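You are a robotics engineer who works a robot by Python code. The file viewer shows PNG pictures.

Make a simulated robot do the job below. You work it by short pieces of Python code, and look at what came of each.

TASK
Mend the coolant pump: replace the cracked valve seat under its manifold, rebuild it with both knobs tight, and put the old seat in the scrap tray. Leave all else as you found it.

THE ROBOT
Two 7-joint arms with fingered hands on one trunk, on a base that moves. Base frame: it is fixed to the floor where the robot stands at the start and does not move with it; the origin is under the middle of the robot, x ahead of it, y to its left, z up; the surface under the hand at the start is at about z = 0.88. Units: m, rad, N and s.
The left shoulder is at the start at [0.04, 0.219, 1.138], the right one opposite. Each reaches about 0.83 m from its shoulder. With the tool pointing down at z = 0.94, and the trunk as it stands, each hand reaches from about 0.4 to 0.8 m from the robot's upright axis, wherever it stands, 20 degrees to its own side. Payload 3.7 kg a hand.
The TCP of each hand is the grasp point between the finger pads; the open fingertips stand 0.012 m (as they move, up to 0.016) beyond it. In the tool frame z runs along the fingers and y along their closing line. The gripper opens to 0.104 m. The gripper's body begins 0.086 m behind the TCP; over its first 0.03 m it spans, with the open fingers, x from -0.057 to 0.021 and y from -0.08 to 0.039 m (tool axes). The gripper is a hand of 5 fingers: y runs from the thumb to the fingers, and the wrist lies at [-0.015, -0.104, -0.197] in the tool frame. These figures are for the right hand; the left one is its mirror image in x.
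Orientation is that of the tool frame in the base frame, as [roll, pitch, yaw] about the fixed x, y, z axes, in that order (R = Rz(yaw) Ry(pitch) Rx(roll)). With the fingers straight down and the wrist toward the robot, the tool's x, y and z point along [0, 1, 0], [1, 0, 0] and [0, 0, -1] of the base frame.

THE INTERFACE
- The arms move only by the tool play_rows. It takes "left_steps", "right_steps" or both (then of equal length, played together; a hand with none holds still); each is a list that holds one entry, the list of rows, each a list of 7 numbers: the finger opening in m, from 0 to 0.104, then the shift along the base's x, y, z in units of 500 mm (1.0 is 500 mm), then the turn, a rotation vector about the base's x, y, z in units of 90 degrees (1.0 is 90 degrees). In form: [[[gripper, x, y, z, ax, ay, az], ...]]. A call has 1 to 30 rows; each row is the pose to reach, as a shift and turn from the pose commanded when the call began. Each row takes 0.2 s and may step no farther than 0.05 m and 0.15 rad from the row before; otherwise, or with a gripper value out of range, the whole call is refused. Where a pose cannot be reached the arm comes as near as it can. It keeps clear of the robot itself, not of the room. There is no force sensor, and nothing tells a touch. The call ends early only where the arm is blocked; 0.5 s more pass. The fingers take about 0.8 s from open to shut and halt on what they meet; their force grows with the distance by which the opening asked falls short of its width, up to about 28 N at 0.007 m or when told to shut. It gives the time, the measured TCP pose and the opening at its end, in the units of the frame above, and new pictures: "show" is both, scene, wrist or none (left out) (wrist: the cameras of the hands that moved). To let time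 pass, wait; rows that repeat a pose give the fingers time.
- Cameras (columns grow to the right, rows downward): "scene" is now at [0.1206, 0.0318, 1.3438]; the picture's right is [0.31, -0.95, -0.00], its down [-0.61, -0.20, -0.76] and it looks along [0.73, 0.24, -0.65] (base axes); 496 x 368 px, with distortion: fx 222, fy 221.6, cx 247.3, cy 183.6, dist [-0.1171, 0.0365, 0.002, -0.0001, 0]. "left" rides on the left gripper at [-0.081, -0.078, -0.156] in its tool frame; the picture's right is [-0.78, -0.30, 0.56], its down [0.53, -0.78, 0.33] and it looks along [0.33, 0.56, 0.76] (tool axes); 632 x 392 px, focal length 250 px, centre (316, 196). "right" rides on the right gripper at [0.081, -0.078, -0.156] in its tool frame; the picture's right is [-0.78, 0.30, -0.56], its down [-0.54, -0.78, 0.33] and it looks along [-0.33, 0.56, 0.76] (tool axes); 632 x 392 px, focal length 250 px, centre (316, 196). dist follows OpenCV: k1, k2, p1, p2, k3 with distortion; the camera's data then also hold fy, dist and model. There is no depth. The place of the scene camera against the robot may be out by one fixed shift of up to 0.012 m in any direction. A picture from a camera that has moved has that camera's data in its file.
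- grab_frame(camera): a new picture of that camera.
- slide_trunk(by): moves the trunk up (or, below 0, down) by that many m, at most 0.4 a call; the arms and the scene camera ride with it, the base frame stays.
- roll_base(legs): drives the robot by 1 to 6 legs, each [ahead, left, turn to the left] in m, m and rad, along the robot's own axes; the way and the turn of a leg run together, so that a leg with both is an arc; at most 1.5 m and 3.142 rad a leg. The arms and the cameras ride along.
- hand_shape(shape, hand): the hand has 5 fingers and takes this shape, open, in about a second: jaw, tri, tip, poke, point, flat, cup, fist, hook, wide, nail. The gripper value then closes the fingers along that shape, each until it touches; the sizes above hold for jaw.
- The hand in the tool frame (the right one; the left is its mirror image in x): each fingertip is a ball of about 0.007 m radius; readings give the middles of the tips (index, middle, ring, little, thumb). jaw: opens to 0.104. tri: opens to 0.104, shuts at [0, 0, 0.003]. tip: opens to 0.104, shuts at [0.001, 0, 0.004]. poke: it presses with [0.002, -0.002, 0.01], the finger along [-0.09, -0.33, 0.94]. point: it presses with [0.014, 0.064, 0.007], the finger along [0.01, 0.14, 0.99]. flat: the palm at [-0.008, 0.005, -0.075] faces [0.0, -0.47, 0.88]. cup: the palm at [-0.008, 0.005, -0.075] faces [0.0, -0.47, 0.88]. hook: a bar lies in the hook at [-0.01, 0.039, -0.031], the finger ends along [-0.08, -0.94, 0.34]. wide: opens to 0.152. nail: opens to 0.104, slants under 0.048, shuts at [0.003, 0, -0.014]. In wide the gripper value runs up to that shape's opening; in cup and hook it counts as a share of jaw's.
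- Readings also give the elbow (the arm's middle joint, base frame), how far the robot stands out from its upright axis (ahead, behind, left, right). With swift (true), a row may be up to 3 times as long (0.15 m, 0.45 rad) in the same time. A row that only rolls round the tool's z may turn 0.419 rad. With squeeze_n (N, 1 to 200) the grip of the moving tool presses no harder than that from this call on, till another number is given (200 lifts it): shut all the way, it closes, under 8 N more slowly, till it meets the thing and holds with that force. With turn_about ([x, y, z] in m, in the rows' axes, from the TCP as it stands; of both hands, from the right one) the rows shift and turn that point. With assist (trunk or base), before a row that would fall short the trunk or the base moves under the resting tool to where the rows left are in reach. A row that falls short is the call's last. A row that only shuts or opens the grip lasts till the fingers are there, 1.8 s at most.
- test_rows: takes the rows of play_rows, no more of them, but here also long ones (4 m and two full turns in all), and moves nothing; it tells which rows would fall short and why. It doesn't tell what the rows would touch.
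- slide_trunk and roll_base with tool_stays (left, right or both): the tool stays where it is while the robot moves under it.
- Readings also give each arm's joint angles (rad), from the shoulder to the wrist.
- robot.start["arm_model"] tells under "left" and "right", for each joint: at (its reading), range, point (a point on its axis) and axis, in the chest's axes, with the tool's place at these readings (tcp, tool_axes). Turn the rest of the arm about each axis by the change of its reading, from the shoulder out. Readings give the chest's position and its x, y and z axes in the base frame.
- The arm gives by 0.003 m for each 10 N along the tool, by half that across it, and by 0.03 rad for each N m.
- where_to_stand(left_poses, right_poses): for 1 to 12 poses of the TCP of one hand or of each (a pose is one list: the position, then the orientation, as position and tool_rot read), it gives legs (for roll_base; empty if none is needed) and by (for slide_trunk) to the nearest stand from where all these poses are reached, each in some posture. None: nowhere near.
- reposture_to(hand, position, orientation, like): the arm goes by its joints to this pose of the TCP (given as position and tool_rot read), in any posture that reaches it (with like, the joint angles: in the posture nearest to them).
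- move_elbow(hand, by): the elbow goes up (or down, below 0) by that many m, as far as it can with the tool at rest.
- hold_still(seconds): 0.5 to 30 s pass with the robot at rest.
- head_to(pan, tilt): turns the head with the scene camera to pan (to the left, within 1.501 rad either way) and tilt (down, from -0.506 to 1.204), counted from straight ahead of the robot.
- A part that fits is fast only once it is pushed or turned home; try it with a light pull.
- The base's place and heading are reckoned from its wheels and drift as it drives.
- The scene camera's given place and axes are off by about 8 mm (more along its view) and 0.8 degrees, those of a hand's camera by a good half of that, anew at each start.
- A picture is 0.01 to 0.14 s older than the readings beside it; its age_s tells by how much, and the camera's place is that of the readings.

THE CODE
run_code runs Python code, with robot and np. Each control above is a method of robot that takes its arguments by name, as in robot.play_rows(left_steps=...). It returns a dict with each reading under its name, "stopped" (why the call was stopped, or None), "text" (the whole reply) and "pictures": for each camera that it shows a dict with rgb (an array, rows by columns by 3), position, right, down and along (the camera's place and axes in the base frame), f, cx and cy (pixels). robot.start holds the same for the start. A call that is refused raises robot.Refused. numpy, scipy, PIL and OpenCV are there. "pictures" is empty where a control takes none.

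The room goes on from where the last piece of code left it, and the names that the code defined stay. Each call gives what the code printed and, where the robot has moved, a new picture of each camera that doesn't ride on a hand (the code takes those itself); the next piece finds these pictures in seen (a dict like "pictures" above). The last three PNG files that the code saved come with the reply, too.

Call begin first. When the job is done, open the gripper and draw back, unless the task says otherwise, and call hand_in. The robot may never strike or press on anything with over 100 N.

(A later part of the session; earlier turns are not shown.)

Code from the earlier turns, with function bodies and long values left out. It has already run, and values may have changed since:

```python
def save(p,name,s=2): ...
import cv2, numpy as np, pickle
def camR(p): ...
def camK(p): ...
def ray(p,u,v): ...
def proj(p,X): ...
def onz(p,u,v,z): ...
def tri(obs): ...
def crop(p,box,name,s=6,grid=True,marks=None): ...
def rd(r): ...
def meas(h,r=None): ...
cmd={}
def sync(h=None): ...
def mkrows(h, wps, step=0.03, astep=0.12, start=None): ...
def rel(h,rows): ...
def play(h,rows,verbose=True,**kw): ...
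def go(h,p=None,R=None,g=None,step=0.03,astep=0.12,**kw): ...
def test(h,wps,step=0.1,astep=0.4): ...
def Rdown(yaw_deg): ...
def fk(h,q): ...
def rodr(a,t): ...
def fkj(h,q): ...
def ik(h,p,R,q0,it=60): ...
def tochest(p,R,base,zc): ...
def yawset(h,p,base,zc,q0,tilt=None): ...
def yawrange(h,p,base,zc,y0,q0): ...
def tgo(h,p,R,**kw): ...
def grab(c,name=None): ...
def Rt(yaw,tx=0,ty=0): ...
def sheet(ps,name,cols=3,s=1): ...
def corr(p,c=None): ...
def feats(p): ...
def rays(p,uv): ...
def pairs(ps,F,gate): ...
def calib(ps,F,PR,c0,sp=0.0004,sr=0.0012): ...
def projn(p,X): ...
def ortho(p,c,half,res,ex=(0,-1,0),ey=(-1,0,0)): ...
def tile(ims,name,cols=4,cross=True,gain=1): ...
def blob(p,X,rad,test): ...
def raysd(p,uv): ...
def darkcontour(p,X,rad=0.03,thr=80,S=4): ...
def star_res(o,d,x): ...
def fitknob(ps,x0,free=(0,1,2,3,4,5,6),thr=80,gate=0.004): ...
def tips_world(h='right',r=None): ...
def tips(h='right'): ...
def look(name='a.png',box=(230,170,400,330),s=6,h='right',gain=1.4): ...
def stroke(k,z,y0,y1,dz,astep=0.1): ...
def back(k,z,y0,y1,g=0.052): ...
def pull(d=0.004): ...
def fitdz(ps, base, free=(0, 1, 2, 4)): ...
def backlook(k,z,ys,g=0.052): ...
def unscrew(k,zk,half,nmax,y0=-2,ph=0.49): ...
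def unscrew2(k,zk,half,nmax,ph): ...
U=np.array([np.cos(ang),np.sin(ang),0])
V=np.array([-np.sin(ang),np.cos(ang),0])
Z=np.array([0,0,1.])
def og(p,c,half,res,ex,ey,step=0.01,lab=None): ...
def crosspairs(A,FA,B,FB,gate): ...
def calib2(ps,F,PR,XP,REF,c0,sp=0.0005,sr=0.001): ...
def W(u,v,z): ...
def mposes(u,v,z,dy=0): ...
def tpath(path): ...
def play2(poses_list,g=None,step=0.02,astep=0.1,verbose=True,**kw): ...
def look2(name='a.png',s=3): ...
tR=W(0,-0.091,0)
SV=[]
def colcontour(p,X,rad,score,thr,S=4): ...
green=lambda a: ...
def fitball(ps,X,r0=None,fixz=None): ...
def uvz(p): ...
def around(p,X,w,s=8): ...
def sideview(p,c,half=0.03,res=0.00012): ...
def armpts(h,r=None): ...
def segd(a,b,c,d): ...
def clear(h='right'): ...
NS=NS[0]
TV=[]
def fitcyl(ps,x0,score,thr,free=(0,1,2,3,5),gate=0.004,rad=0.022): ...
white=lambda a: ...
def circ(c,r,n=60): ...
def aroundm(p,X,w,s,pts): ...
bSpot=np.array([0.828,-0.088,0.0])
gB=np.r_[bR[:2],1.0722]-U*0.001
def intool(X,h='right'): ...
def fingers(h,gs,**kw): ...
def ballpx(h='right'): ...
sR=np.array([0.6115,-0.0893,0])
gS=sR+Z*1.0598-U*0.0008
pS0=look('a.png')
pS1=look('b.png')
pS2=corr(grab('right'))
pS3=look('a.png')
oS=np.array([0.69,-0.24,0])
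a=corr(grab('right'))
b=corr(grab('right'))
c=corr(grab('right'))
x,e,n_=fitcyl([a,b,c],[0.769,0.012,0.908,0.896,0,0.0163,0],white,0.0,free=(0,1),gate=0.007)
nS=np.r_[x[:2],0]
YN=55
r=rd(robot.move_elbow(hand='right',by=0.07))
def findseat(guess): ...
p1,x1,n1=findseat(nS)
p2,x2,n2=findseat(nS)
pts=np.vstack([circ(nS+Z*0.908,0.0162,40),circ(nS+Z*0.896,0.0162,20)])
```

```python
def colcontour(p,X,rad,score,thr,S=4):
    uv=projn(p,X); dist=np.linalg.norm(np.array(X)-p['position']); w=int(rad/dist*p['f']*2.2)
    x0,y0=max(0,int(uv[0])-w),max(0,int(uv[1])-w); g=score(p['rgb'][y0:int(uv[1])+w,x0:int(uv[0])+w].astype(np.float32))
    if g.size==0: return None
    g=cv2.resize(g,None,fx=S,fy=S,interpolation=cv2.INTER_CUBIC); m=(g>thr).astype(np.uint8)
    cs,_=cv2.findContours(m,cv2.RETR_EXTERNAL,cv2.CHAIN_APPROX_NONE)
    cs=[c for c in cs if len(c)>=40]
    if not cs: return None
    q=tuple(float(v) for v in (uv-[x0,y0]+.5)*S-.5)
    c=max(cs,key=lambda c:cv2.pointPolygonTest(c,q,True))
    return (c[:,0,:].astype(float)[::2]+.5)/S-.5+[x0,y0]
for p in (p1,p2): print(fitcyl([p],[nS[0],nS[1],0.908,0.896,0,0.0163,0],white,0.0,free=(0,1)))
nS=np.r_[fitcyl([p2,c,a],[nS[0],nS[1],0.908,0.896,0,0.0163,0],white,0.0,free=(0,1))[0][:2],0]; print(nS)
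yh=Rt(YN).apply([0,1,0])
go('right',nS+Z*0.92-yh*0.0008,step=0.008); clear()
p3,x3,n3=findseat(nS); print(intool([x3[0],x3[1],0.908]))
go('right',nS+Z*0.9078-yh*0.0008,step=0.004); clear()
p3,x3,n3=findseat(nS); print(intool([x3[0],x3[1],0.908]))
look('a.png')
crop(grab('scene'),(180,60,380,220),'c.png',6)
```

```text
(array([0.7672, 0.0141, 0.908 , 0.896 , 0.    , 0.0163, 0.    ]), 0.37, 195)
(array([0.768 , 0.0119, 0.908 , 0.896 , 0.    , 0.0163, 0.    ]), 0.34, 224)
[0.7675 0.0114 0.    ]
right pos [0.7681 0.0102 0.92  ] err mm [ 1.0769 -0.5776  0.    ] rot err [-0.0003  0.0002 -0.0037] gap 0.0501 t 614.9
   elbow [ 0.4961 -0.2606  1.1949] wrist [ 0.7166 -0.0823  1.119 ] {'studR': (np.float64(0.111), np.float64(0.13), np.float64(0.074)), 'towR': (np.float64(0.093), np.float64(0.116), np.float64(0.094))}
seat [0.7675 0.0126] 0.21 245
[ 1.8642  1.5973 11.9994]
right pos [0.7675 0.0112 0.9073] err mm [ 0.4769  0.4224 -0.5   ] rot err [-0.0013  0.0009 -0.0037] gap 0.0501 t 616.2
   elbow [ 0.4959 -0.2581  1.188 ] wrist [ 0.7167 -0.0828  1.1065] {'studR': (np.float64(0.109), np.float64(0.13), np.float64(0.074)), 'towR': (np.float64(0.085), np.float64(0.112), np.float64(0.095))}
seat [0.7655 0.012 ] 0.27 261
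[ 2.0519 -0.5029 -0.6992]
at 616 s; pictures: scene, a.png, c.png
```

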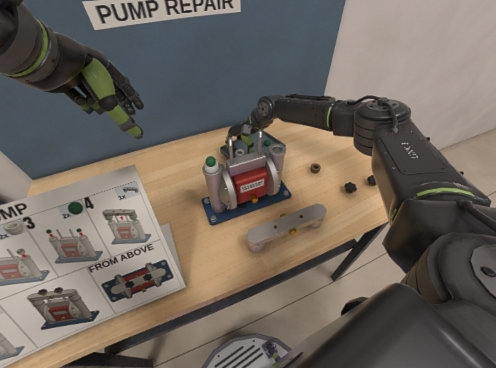

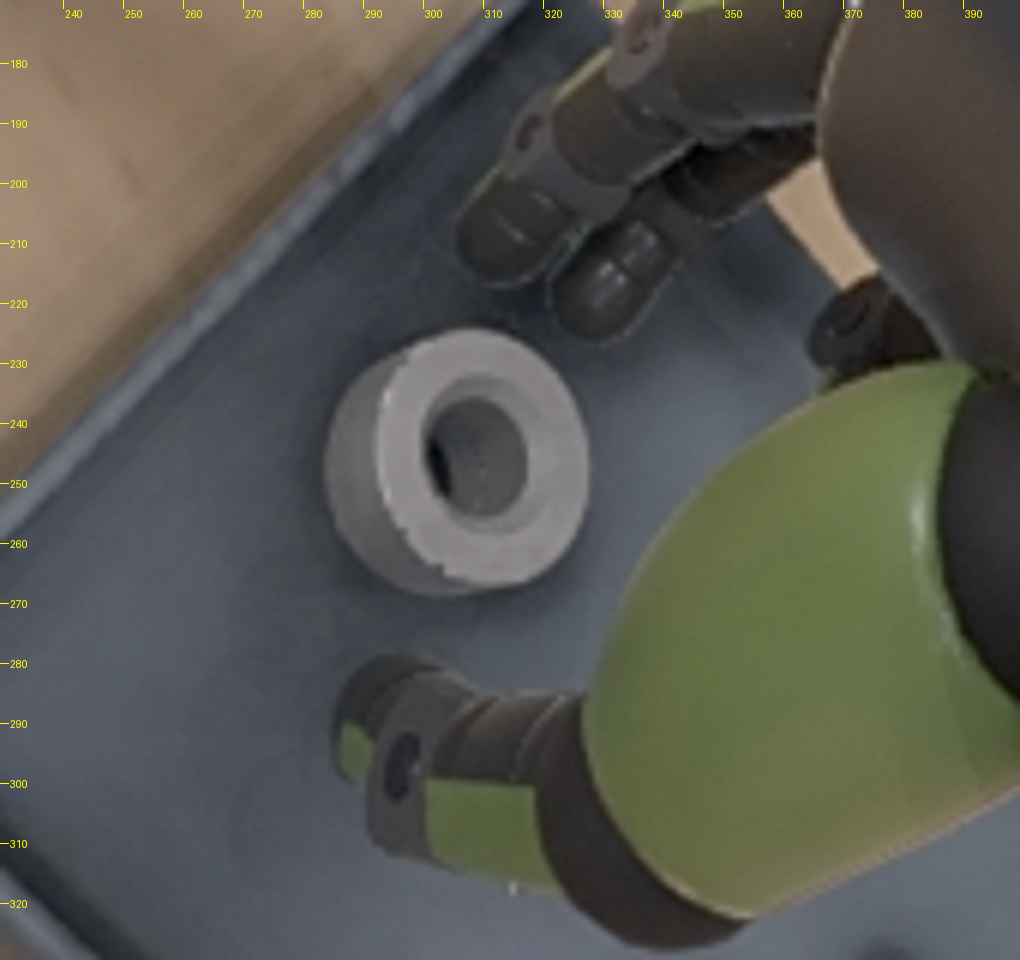

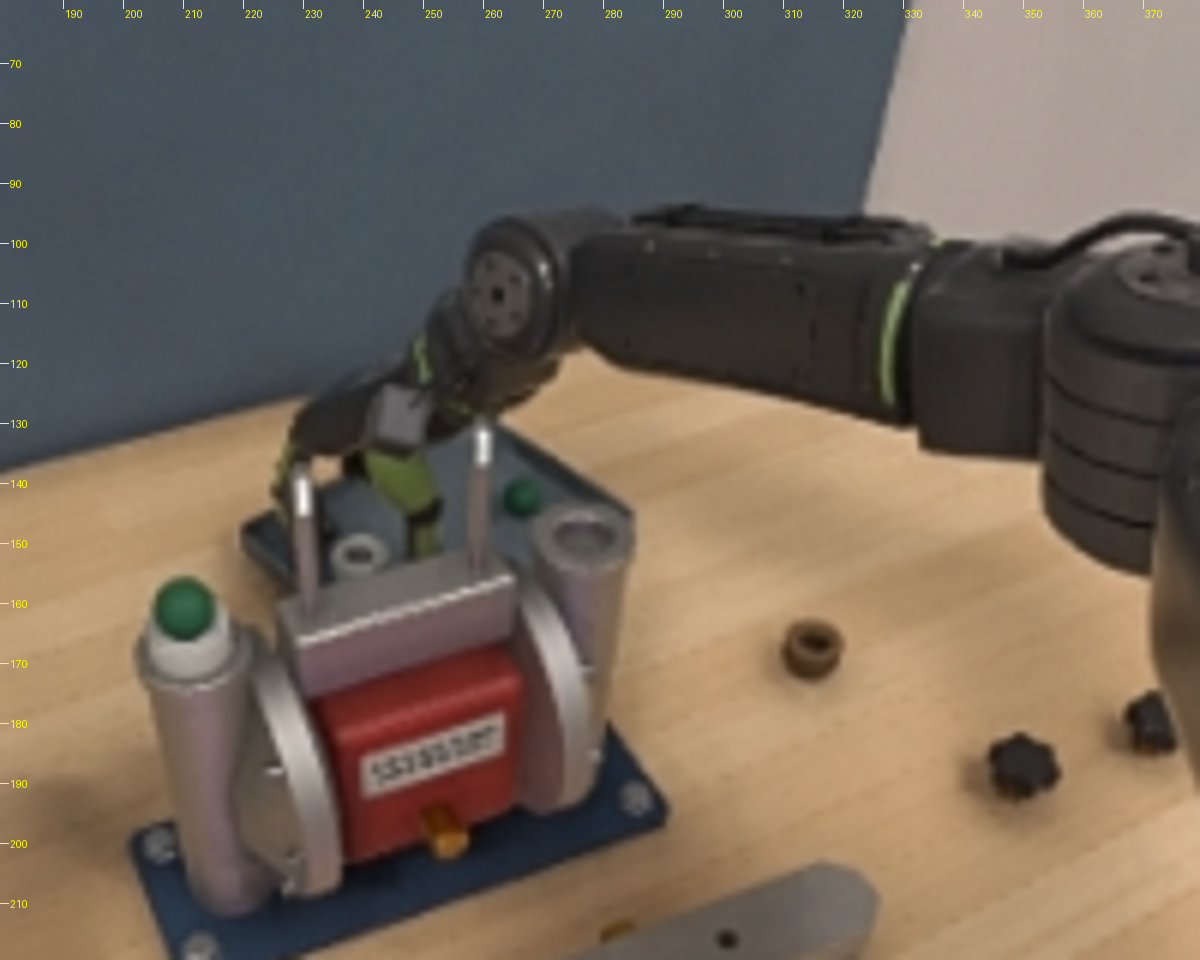

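```python
xh=Rt(YN).apply([1,0,0])
go('right',cmd['right'][0]+xh*0.0018+Z*0.0003)
fingers('right',(0.042,0.037),squeeze_n=14); fingers('right',(0.03,0.0)); print(tips())
pN0=look('a.png')
go('right',cmd['right'][0]+Z*0.012,step=0.004)
go('right',cmd['right'][0]+Z*0.10,step=0.015); print(tips()); clear()
pN1=look('b.png')
```

```text
right pos [0.7664 0.0106 0.9076] err mm [ 0.8513 -1.2101 -0.5   ] rot err [-0.0015 -0.0014 -0.0037] gap 0.0501 t 616.8
right pos [0.7664 0.0105 0.9072] err mm [ 0.8513 -1.3101 -0.9   ] rot err [-0.0013  0.0009 -0.0037] gap 0.0364 t 618.1
right pos [0.7665 0.0105 0.9072] err mm [ 0.9513 -1.3101 -0.9   ] rot err [-0.0013  0.0009 -0.0037] gap 0.0286 t 619.6
[[9.3, 21.0, 4.0], [-8.3, 21.0, 2.8], [-0.2, -20.1, 2.3]]
right pos [0.765  0.0112 0.9206] err mm [-0.5487 -0.6101  0.5   ] rot err [-0.0013  0.0009 -0.0037] gap 0.0272 t 620.6
right pos [0.7645 0.0114 1.0196] err mm [-1.0487 -0.4101 -0.5   ] rot err [-0.0003  0.0002 -0.0037] gap 0.0274 t 622.5
[[7.9, 20.5, 4.1], [-8.8, 20.9, 4.2], [0.5, -18.9, 2.1]]
   elbow [ 0.494  -0.2755  1.2416] wrist [ 0.7151 -0.0837  1.2194] {'studR': (np.float64(0.154), np.float64(0.153), np.float64(0.091)), 'towR': (np.float64(0.168), np.float64(0.168), np.float64(0.141))}
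at 623 s; pictures: scene, a.png, b.png
```

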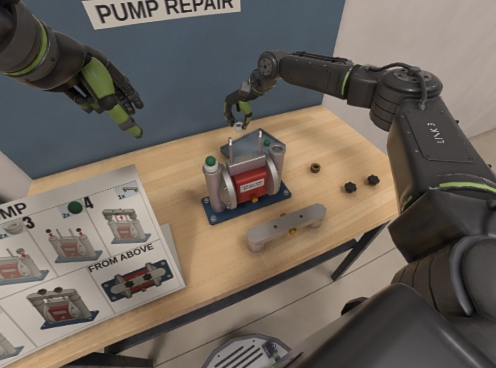

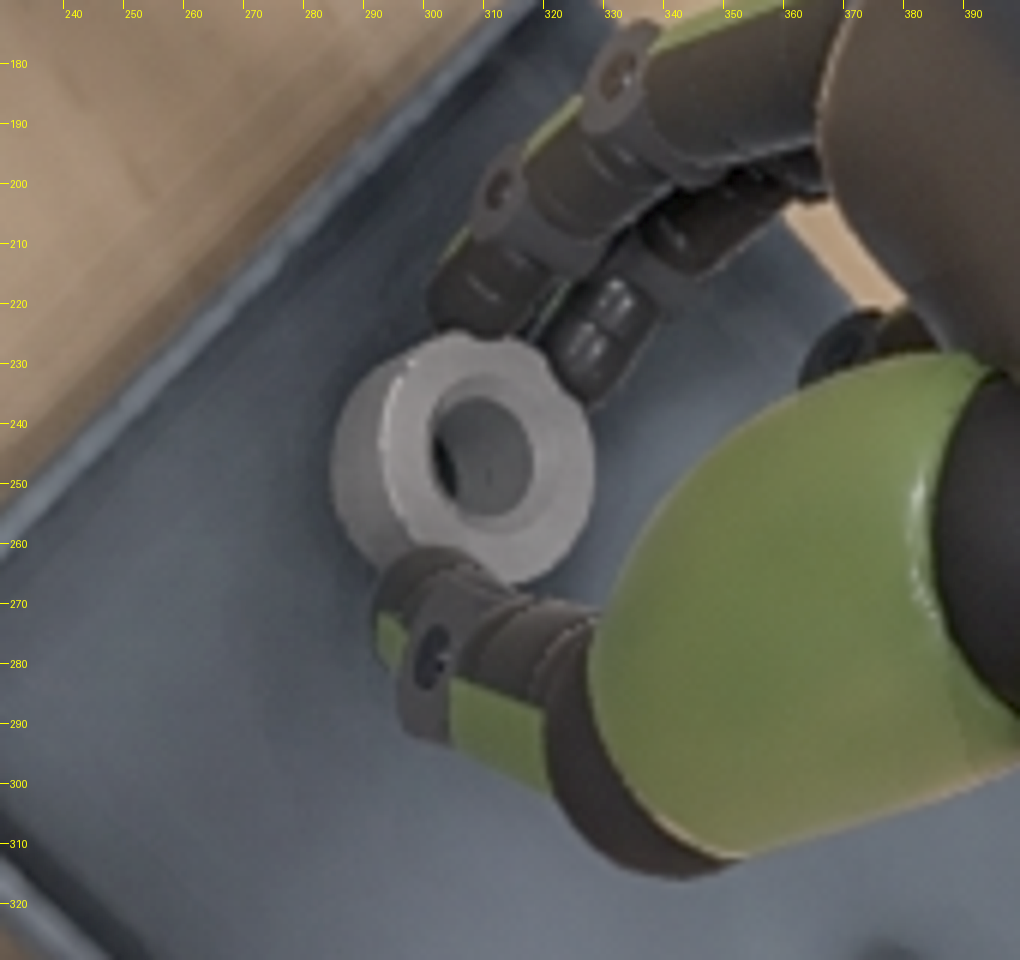

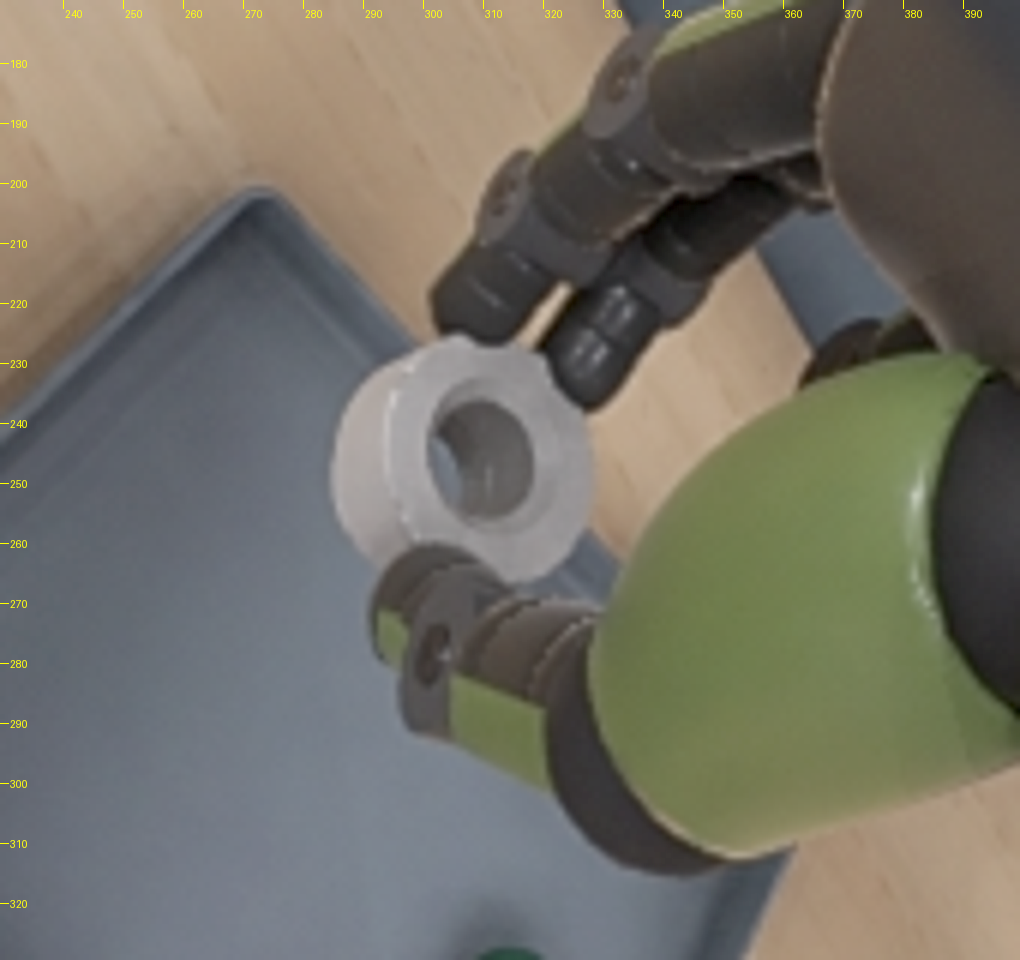

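```python
play('right',mkrows('right',[([0.76,-0.03,1.13],None,None),([0.68,-0.10,1.14],Rt(30),None),(sR+Z*1.13,Rt(22),None)],step=0.02))
gN=gS-V*0.0008
go('right',gN+Z*0.06,step=0.01); h1=corr(grab('right'))
go('right',gN+Z*0.02,step=0.008); h2=corr(grab('right'))
go('right',gN+Z*0.013,step=0.004); h3=corr(grab('right'))
def cmp(ps,name,box=(245,205,345,295),s=6,cols=3,marks=None):
    tile([np.array(crop(p,box,None,s,True,marks=None if marks is None else projn(p,marks))) for p in ps],name,cols,False,1.3)
cmp([pS3,pS2,pS1,h1,h2,h3],'a.png',marks=np.vstack([circ(sR+Z*1.048,0.0225,24),circ(sR+Z*1.048,0.013,16)]))
```

```text
right pos [ 0.6122 -0.0892  1.1293] err mm [ 0.7  0.1 -0.7] rot err [ 0.0007  0.0009 -0.0008] gap 0.027 t 626.3
right pos [ 0.6116 -0.0907  1.1207] err mm [ 0.5425 -0.3588  0.9   ] rot err [ 0.0003  0.0019 -0.0008] gap 0.027 t 627.1
right pos [ 0.6111 -0.09    1.0791] err mm [ 0.0425  0.3412 -0.7   ] rot err [-0.001   0.0024  0.0002] gap 0.0271 t 628.5
right pos [ 0.6118 -0.0904  1.0723] err mm [ 0.7425 -0.0588 -0.5   ] rot err [-0.001   0.0024  0.0002] gap 0.0271 t 629.3
at 629 s; pictures: scene, a.png
```

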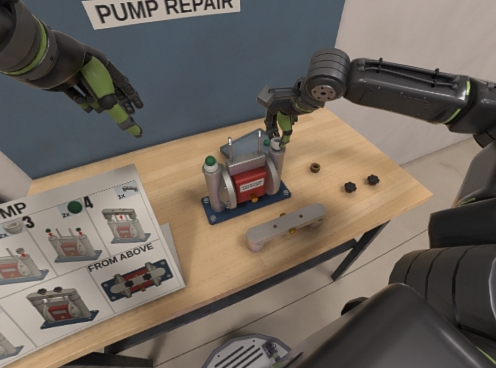

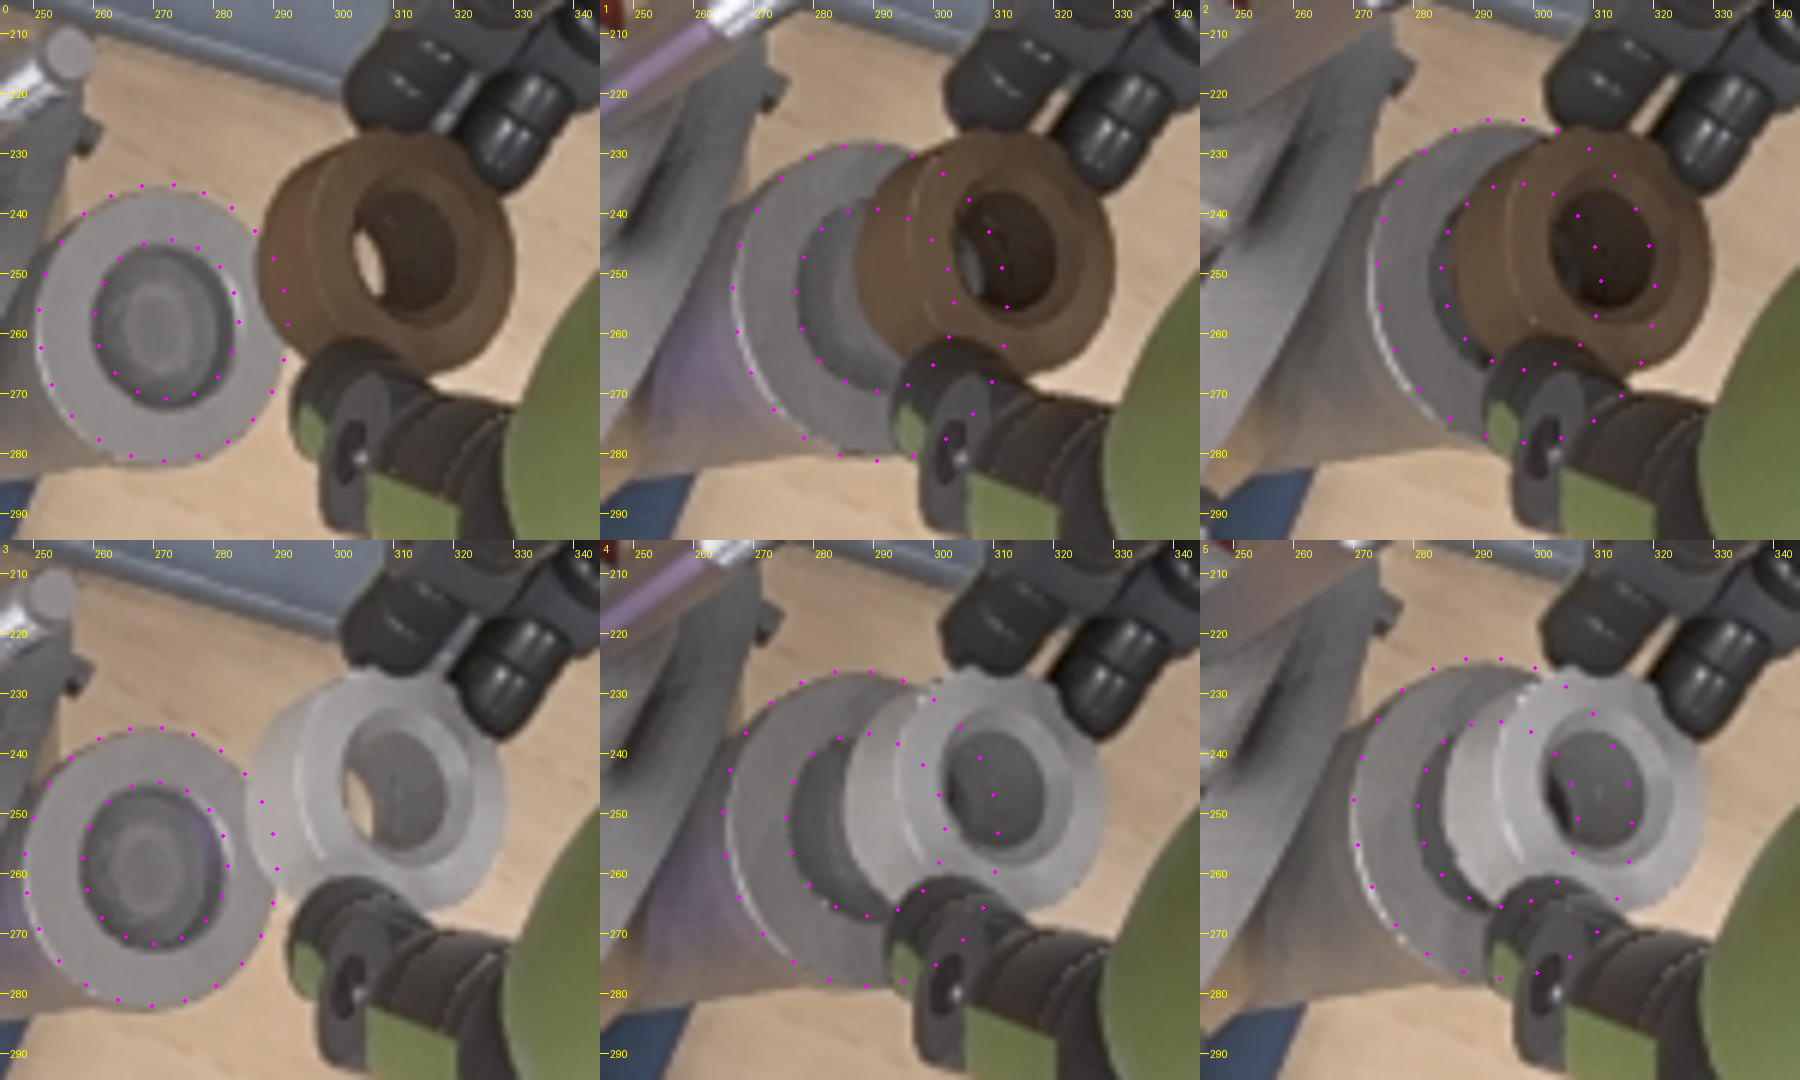

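```python
for dz in (0.010,0.008,0.006,0.004,0.002,0.0,-0.0015):
    go('right',gN+Z*dz,step=0.002)
    if meas('right')[0][2]-cmd['right'][0][2]>0.002: print('contact at',dz); break
h4=corr(grab('right')); print(tips())
cmp([pS0,h4],'a.png',s=8,cols=2)
```

```text
right pos [ 0.6116 -0.0905  1.0698] err mm [ 0.5425 -0.1588  0.    ] rot err [-0.001   0.0024  0.0002] gap 0.0271 t 630.0
right pos [ 0.6108 -0.0904  1.0681] err mm [-0.2575 -0.0588  0.3   ] rot err [-0.0002  0.0005  0.0002] gap 0.0271 t 630.7
right pos [ 0.6112 -0.0895  1.066 ] err mm [0.1425 0.8412 0.2   ] rot err [-0.0002  0.0005  0.0002] gap 0.0271 t 631.3
right pos [ 0.6111 -0.0894  1.0656] err mm [0.0425 0.9412 1.8   ] rot err [ 0.0006 -0.0015  0.0012] gap 0.0271 t 631.7
right pos [ 0.6121 -0.0911  1.0616] err mm [ 1.0425 -0.7588 -0.2   ] rot err [-0.0017  0.0043  0.0032] gap 0.0271 t 632.3
right pos [ 0.6116 -0.0912  1.0613] err mm [ 0.5425 -0.8588  1.5   ] rot err [-0.0016 -0.0013  0.0022] gap 0.027 t 632.9
right pos [ 0.6102 -0.0901  1.0595] err mm [-0.8575  0.2412  1.2   ] rot err [-0.0013 -0.0022  0.0022] gap 0.0277 t 633.5
[[9.4, 20.6, 3.1], [-9.5, 20.4, 3.1], [1.2, -19.9, 2.0]]
at 633 s; pictures: scene, a.png
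```

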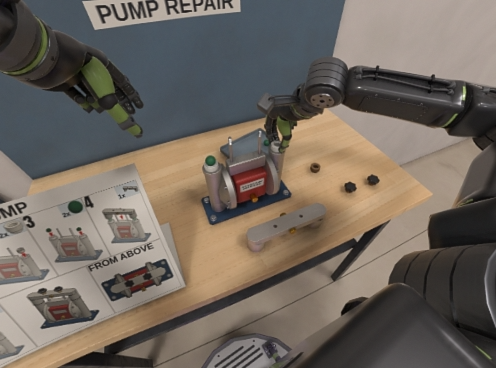

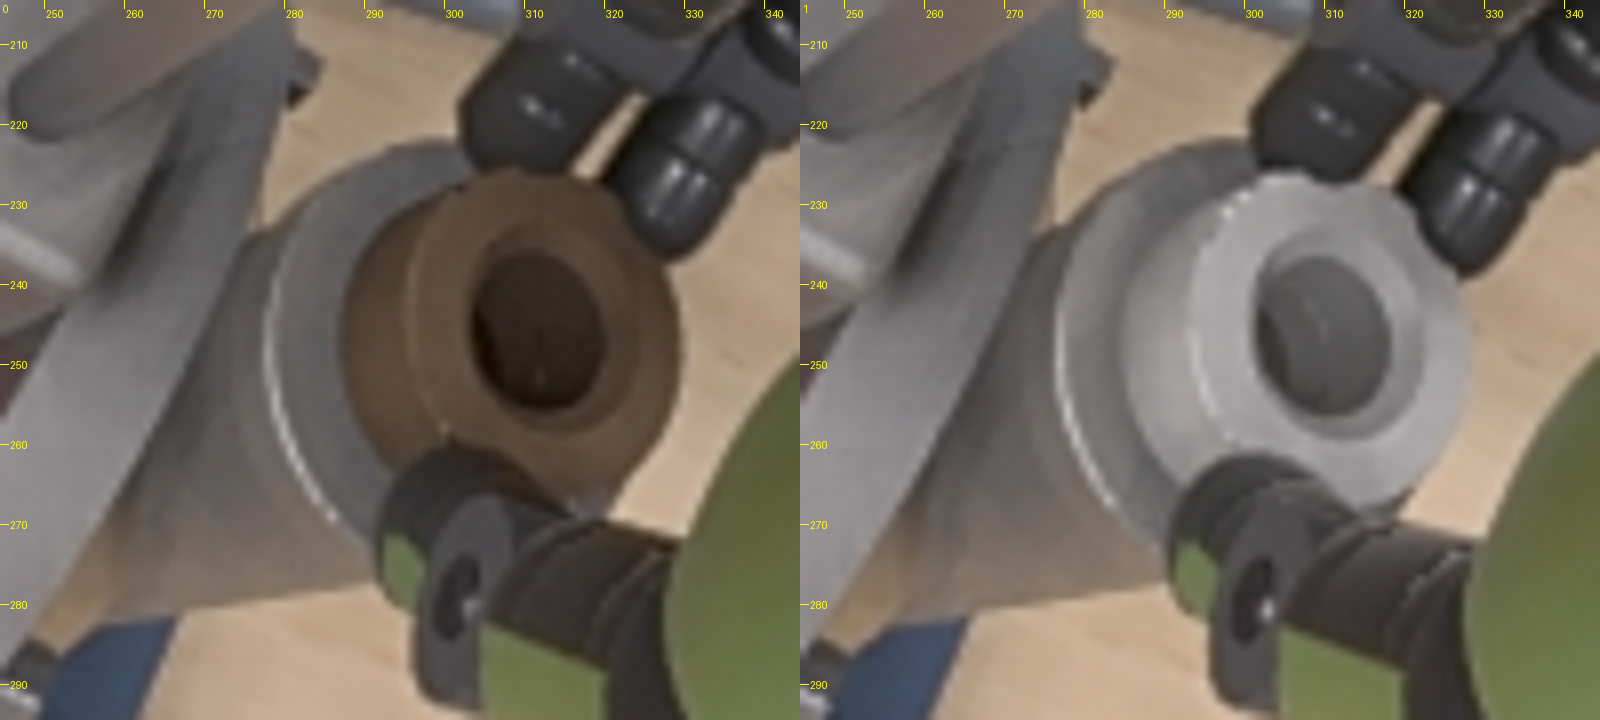

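```python
go('right',gN+Z*-0.003,step=0.002)
go('right',gN+Z*-0.0008,step=0.002)
fingers('right',(0.025,0.031,0.036,0.042,0.05))
go('right',gN+Z*0.03,step=0.01); a=corr(grab('right'))
go('right',sR+Z*1.13,step=0.02)
go('right',tR+Z*1.13-V*0.01,Rt(80,-25,-15),astep=0.14); b=corr(grab('right'))
pts=np.vstack([circ(sR+Z*1.060,0.0162,40),circ(sR+Z*1.048,0.0162,20),circ(sR+Z*1.048,0.0225,30)])
tile([aroundm(p,sR+Z*1.055,40,8,pts) for p in (a,b,SV[4])],'a.png',3,False,1.2)
```

```text
right pos [ 0.6101 -0.09    1.0594] err mm [-0.9575  0.3412  2.6   ] rot err [-0.0003 -0.0019  0.0002] gap 0.0279 t 633.8
right pos [ 0.61   -0.09    1.0596] err mm [-1.0575  0.3412  0.6   ] rot err [-0.0006  0.0015  0.0022] gap 0.0279 t 634.6
right pos [ 0.6097 -0.0904  1.0591] err mm [-1.3575 -0.0588  0.1   ] rot err [-0.0006  0.0015  0.0022] gap 0.0502 t 636.9
right pos [ 0.6108 -0.0896  1.09  ] err mm [-0.2575  0.7412  0.2   ] rot err [-0.0006  0.0015  0.0022] gap 0.0505 t 638.2
right pos [ 0.6118 -0.0897  1.1295] err mm [ 0.3 -0.4 -0.5] rot err [-0.0006  0.0015  0.0012] gap 0.0505 t 639.1
right pos [ 0.6167 -0.1017  1.1308] err mm [0.1064 0.0624 0.8   ] rot err [ 0.0017  0.0025 -0.0027] gap 0.0505 t 641.5
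at 641 s; pictures: scene, a.png
```

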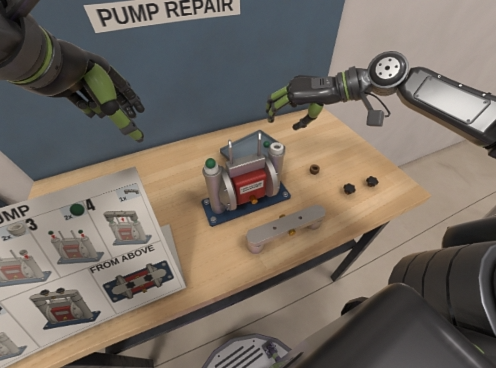

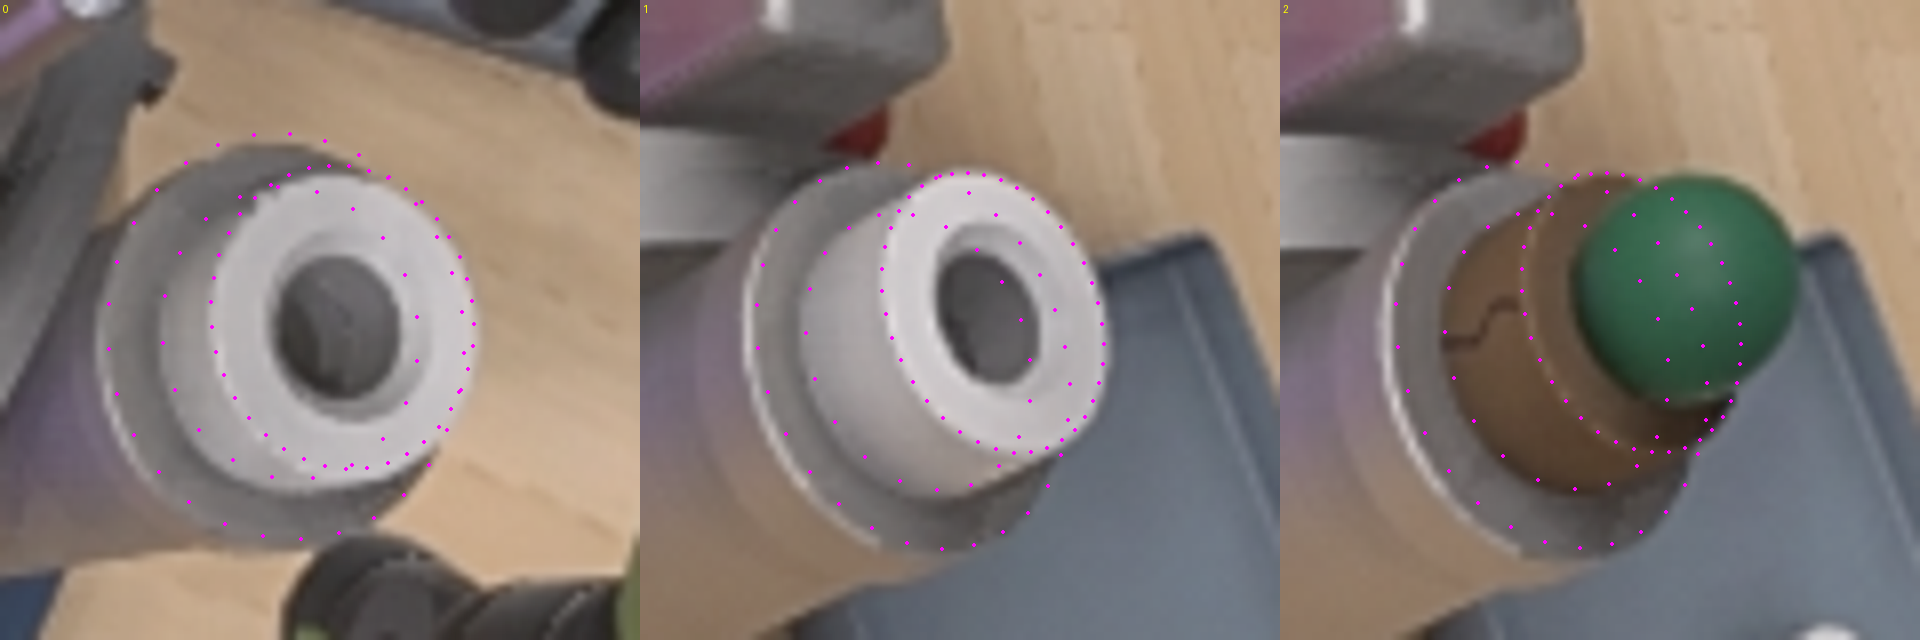

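```python
play('right',mkrows('right',[([0.66,-0.11,1.14],Rt(42),0.042),([0.76,-0.11,1.12],None,None),(bSpot+Z*1.02,None,None)],step=0.03,astep=0.14))
def findball(g,z=0.8995):
    p=corr(grab('right')); x,e=fitball([p],[g[0],g[1],z],r0=0.0117,fixz=z); X=np.r_[x[:2],z]; print('ball',X,round(e,2),intool(X)); return X,p
b0,p=findball(bSpot)
go('right',np.r_[b0[:2],0.95],step=0.015)
b1,p=findball(b0)
look('a.png',(180,140,400,340),5)
```

```text
right pos [ 0.8289 -0.0879  1.02  ] err mm [0.9 0.1 0. ] rot err [-0.0017  0.0019 -0.0038] gap 0.0421 t 645.2
ball [ 0.8273 -0.0881  0.8995] 0.45 [  0.8987  -0.9966 120.503 ]
right pos [ 0.8276 -0.0892  0.9498] err mm [ 0.2749 -1.098  -0.2   ] rot err [-0.0017  0.0019 -0.0038] gap 0.0421 t 646.6
ball [ 0.8278 -0.0882  0.8995] 0.35 [ 0.665   0.9322 50.2978]
at 647 s; pictures: scene, a.png
```

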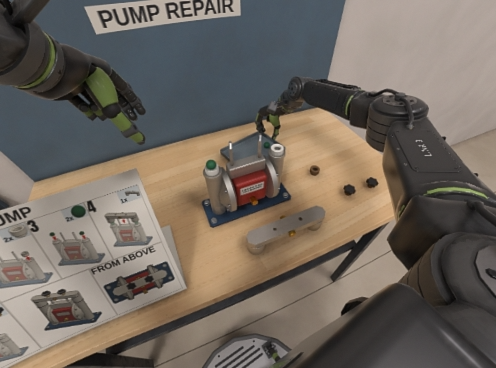

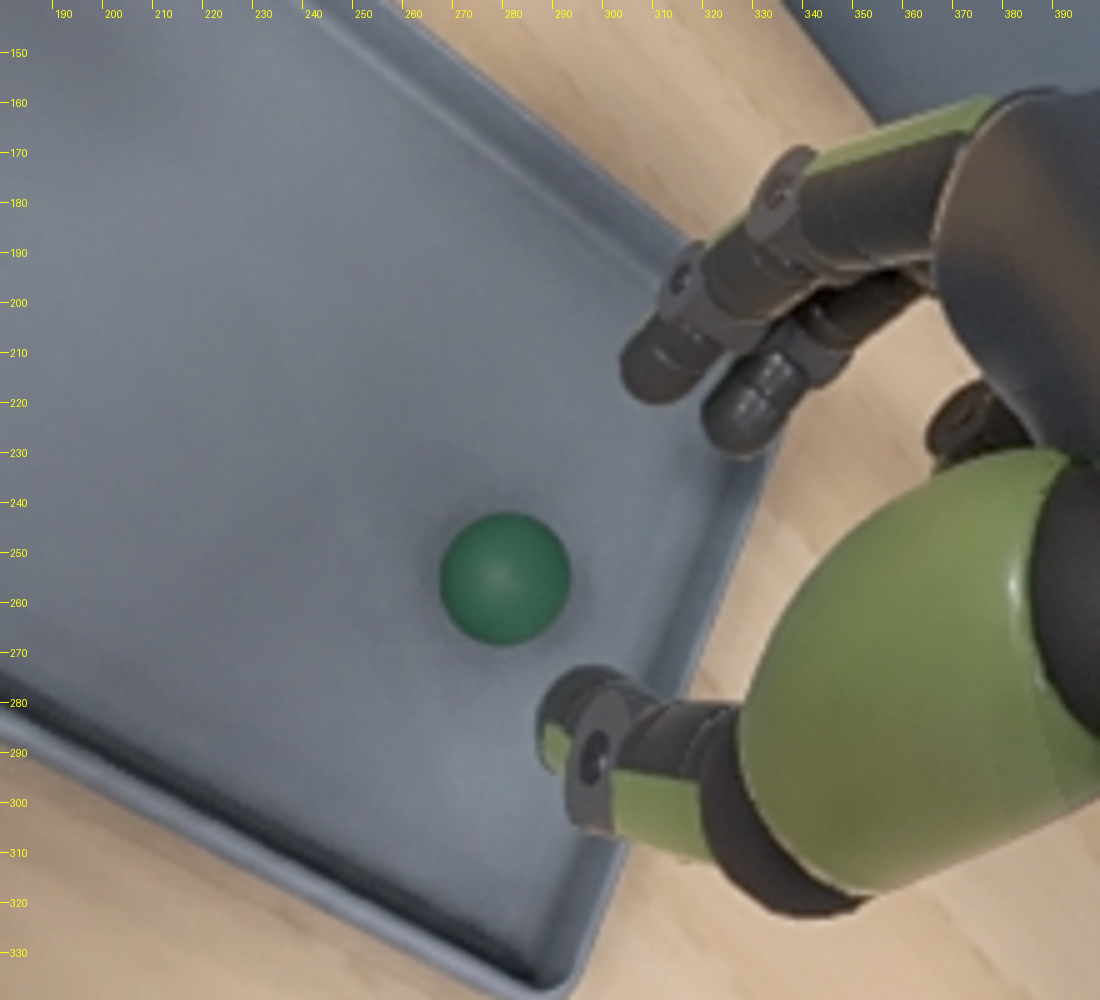

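```python
go('right',[0.8275,-0.0880,0.9036],step=0.01)
c,p=ballpx(); print(c)
if np.hypot(c[0]-307.8,c[1]-247.3)<2.5:
    fingers('right',(0.034,0.029),squeeze_n=7); fingers('right',(0.0,)); print(tips(),ballpx()[0])
    go('right',cmd['right'][0]+Z*0.012,step=0.004); print(tips(),ballpx()[0])
look('a.png')
```

```text
right pos [ 0.8276 -0.0895  0.9039] err mm [ 0.1 -1.5  0.3] rot err [-0.0025  0.0013 -0.0038] gap 0.0421 t 648.6
[307.33 247.14  15.5 ]
right pos [ 0.8275 -0.0893  0.9041] err mm [ 0.  -1.3  0.5] rot err [-0.0025  0.0013 -0.0038] gap 0.0283 t 650.2
right pos [ 0.8275 -0.0894  0.9041] err mm [ 0.  -1.4  0.5] rot err [-0.0025  0.0013 -0.0038] gap 0.0187 t 651.1
[[9.7, 17.4, 4.1], [-8.8, 16.6, 4.4], [-0.7, -15.9, 2.4]] [307.33 246.47  15.47]
right pos [ 0.8265 -0.0886  0.9162] err mm [-1.  -0.6  0.6] rot err [-0.0025  0.0013 -0.0038] gap 0.0182 t 652.2
[[9.7, 17.4, 4.1], [-8.6, 16.5, 3.7], [-0.7, -15.9, 2.4]] [307.54 246.09  15.42]
at 652 s; pictures: scene, a.png
```

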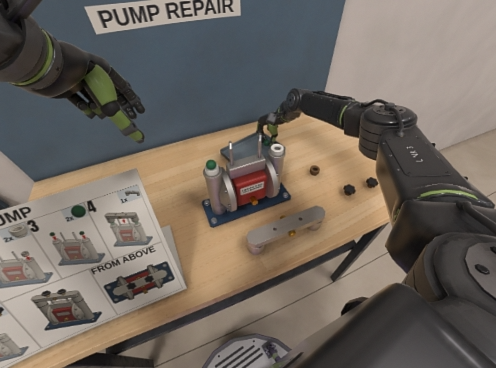

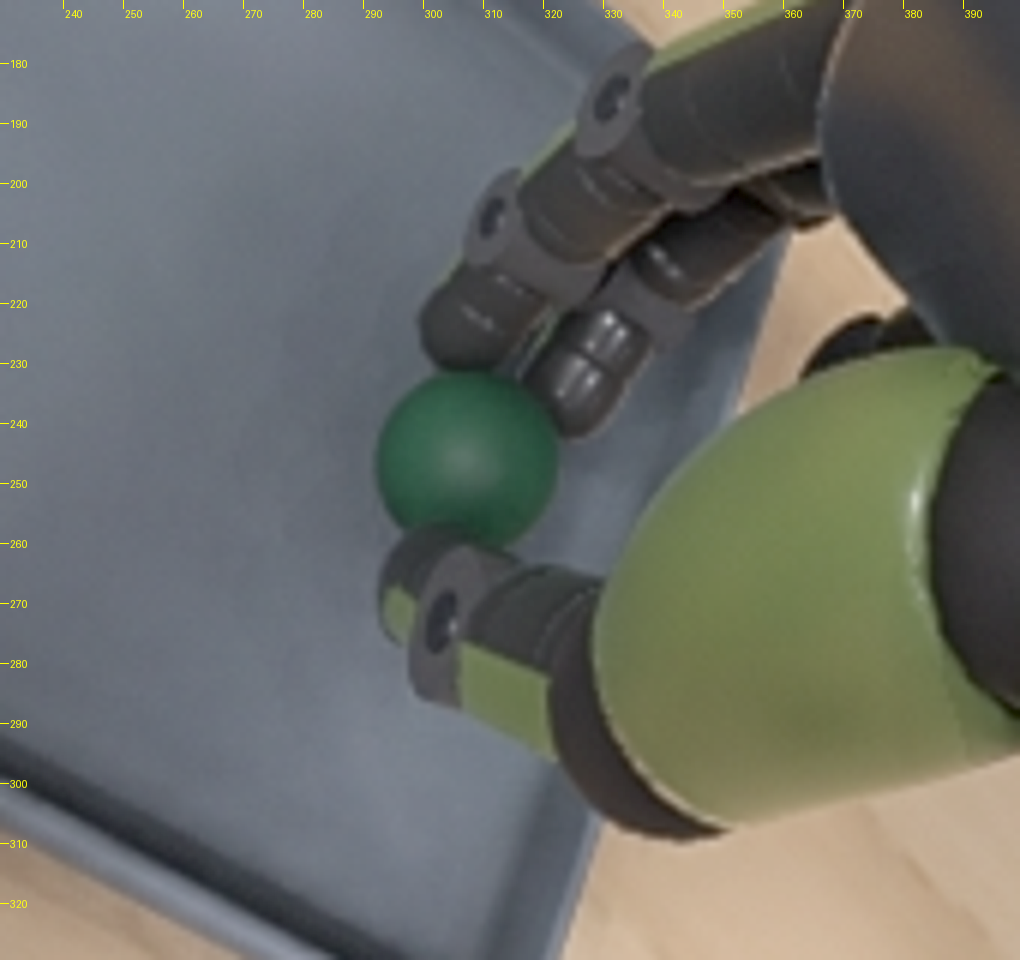

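```python
play('right',mkrows('right',[(bSpot+Z*1.02,None,None),([0.74,-0.11,1.13],Rt(35),None),(gB+Z*0.055,Rt(22),None)],step=0.02)); print(ballpx()[0])
gB2=gB-U*0.0005-V*0.0002
go('right',gB2+Z*0.012,step=0.01); look('b.png')
for dz in (0.005,0.002,0.0005,-0.001):
    go('right',gB2+Z*dz,step=0.003); print(ballpx()[0])
    if meas('right')[0][2]-cmd['right'][0][2]>0.0015: break
look('a.png')
```

```text
right pos [ 0.6109 -0.0897  1.127 ] err mm [ 0.0116 -0.3064 -0.2   ] rot err [-0.0028  0.0017  0.0002] gap 0.0199 t 657.5
[306.94 246.51  14.35]
right pos [ 0.6114 -0.0899  1.0827] err mm [ 0.9005 -0.1339 -1.5   ] rot err [-0.0028  0.0017  0.0002] gap 0.0199 t 658.9
right pos [ 0.6108 -0.0908  1.0758] err mm [ 0.3005 -1.0339 -1.4   ] rot err [-0.0028  0.0017  0.0002] gap 0.0199 t 659.8
[306.59 246.48  14.65]
right pos [ 0.6097 -0.0905  1.0741] err mm [-0.7995 -0.7339 -0.1   ] rot err [-0.0028  0.0017  0.0002] gap 0.02 t 660.4
[306.72 246.49  14.68]
right pos [ 0.6098 -0.0902  1.0728] err mm [-0.6995 -0.4339  0.1   ] rot err [-0.0021 -0.0002  0.0002] gap 0.0204 t 660.9
[307.39 246.52  14.67]
right pos [ 0.6095 -0.0903  1.0725] err mm [-0.9995 -0.5339  1.3   ] rot err [-0.0002  0.0005 -0.0008] gap 0.0192 t 661.5
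[307.91 246.1   14.67]
at 661 s; pictures: scene, b.png, a.png
```

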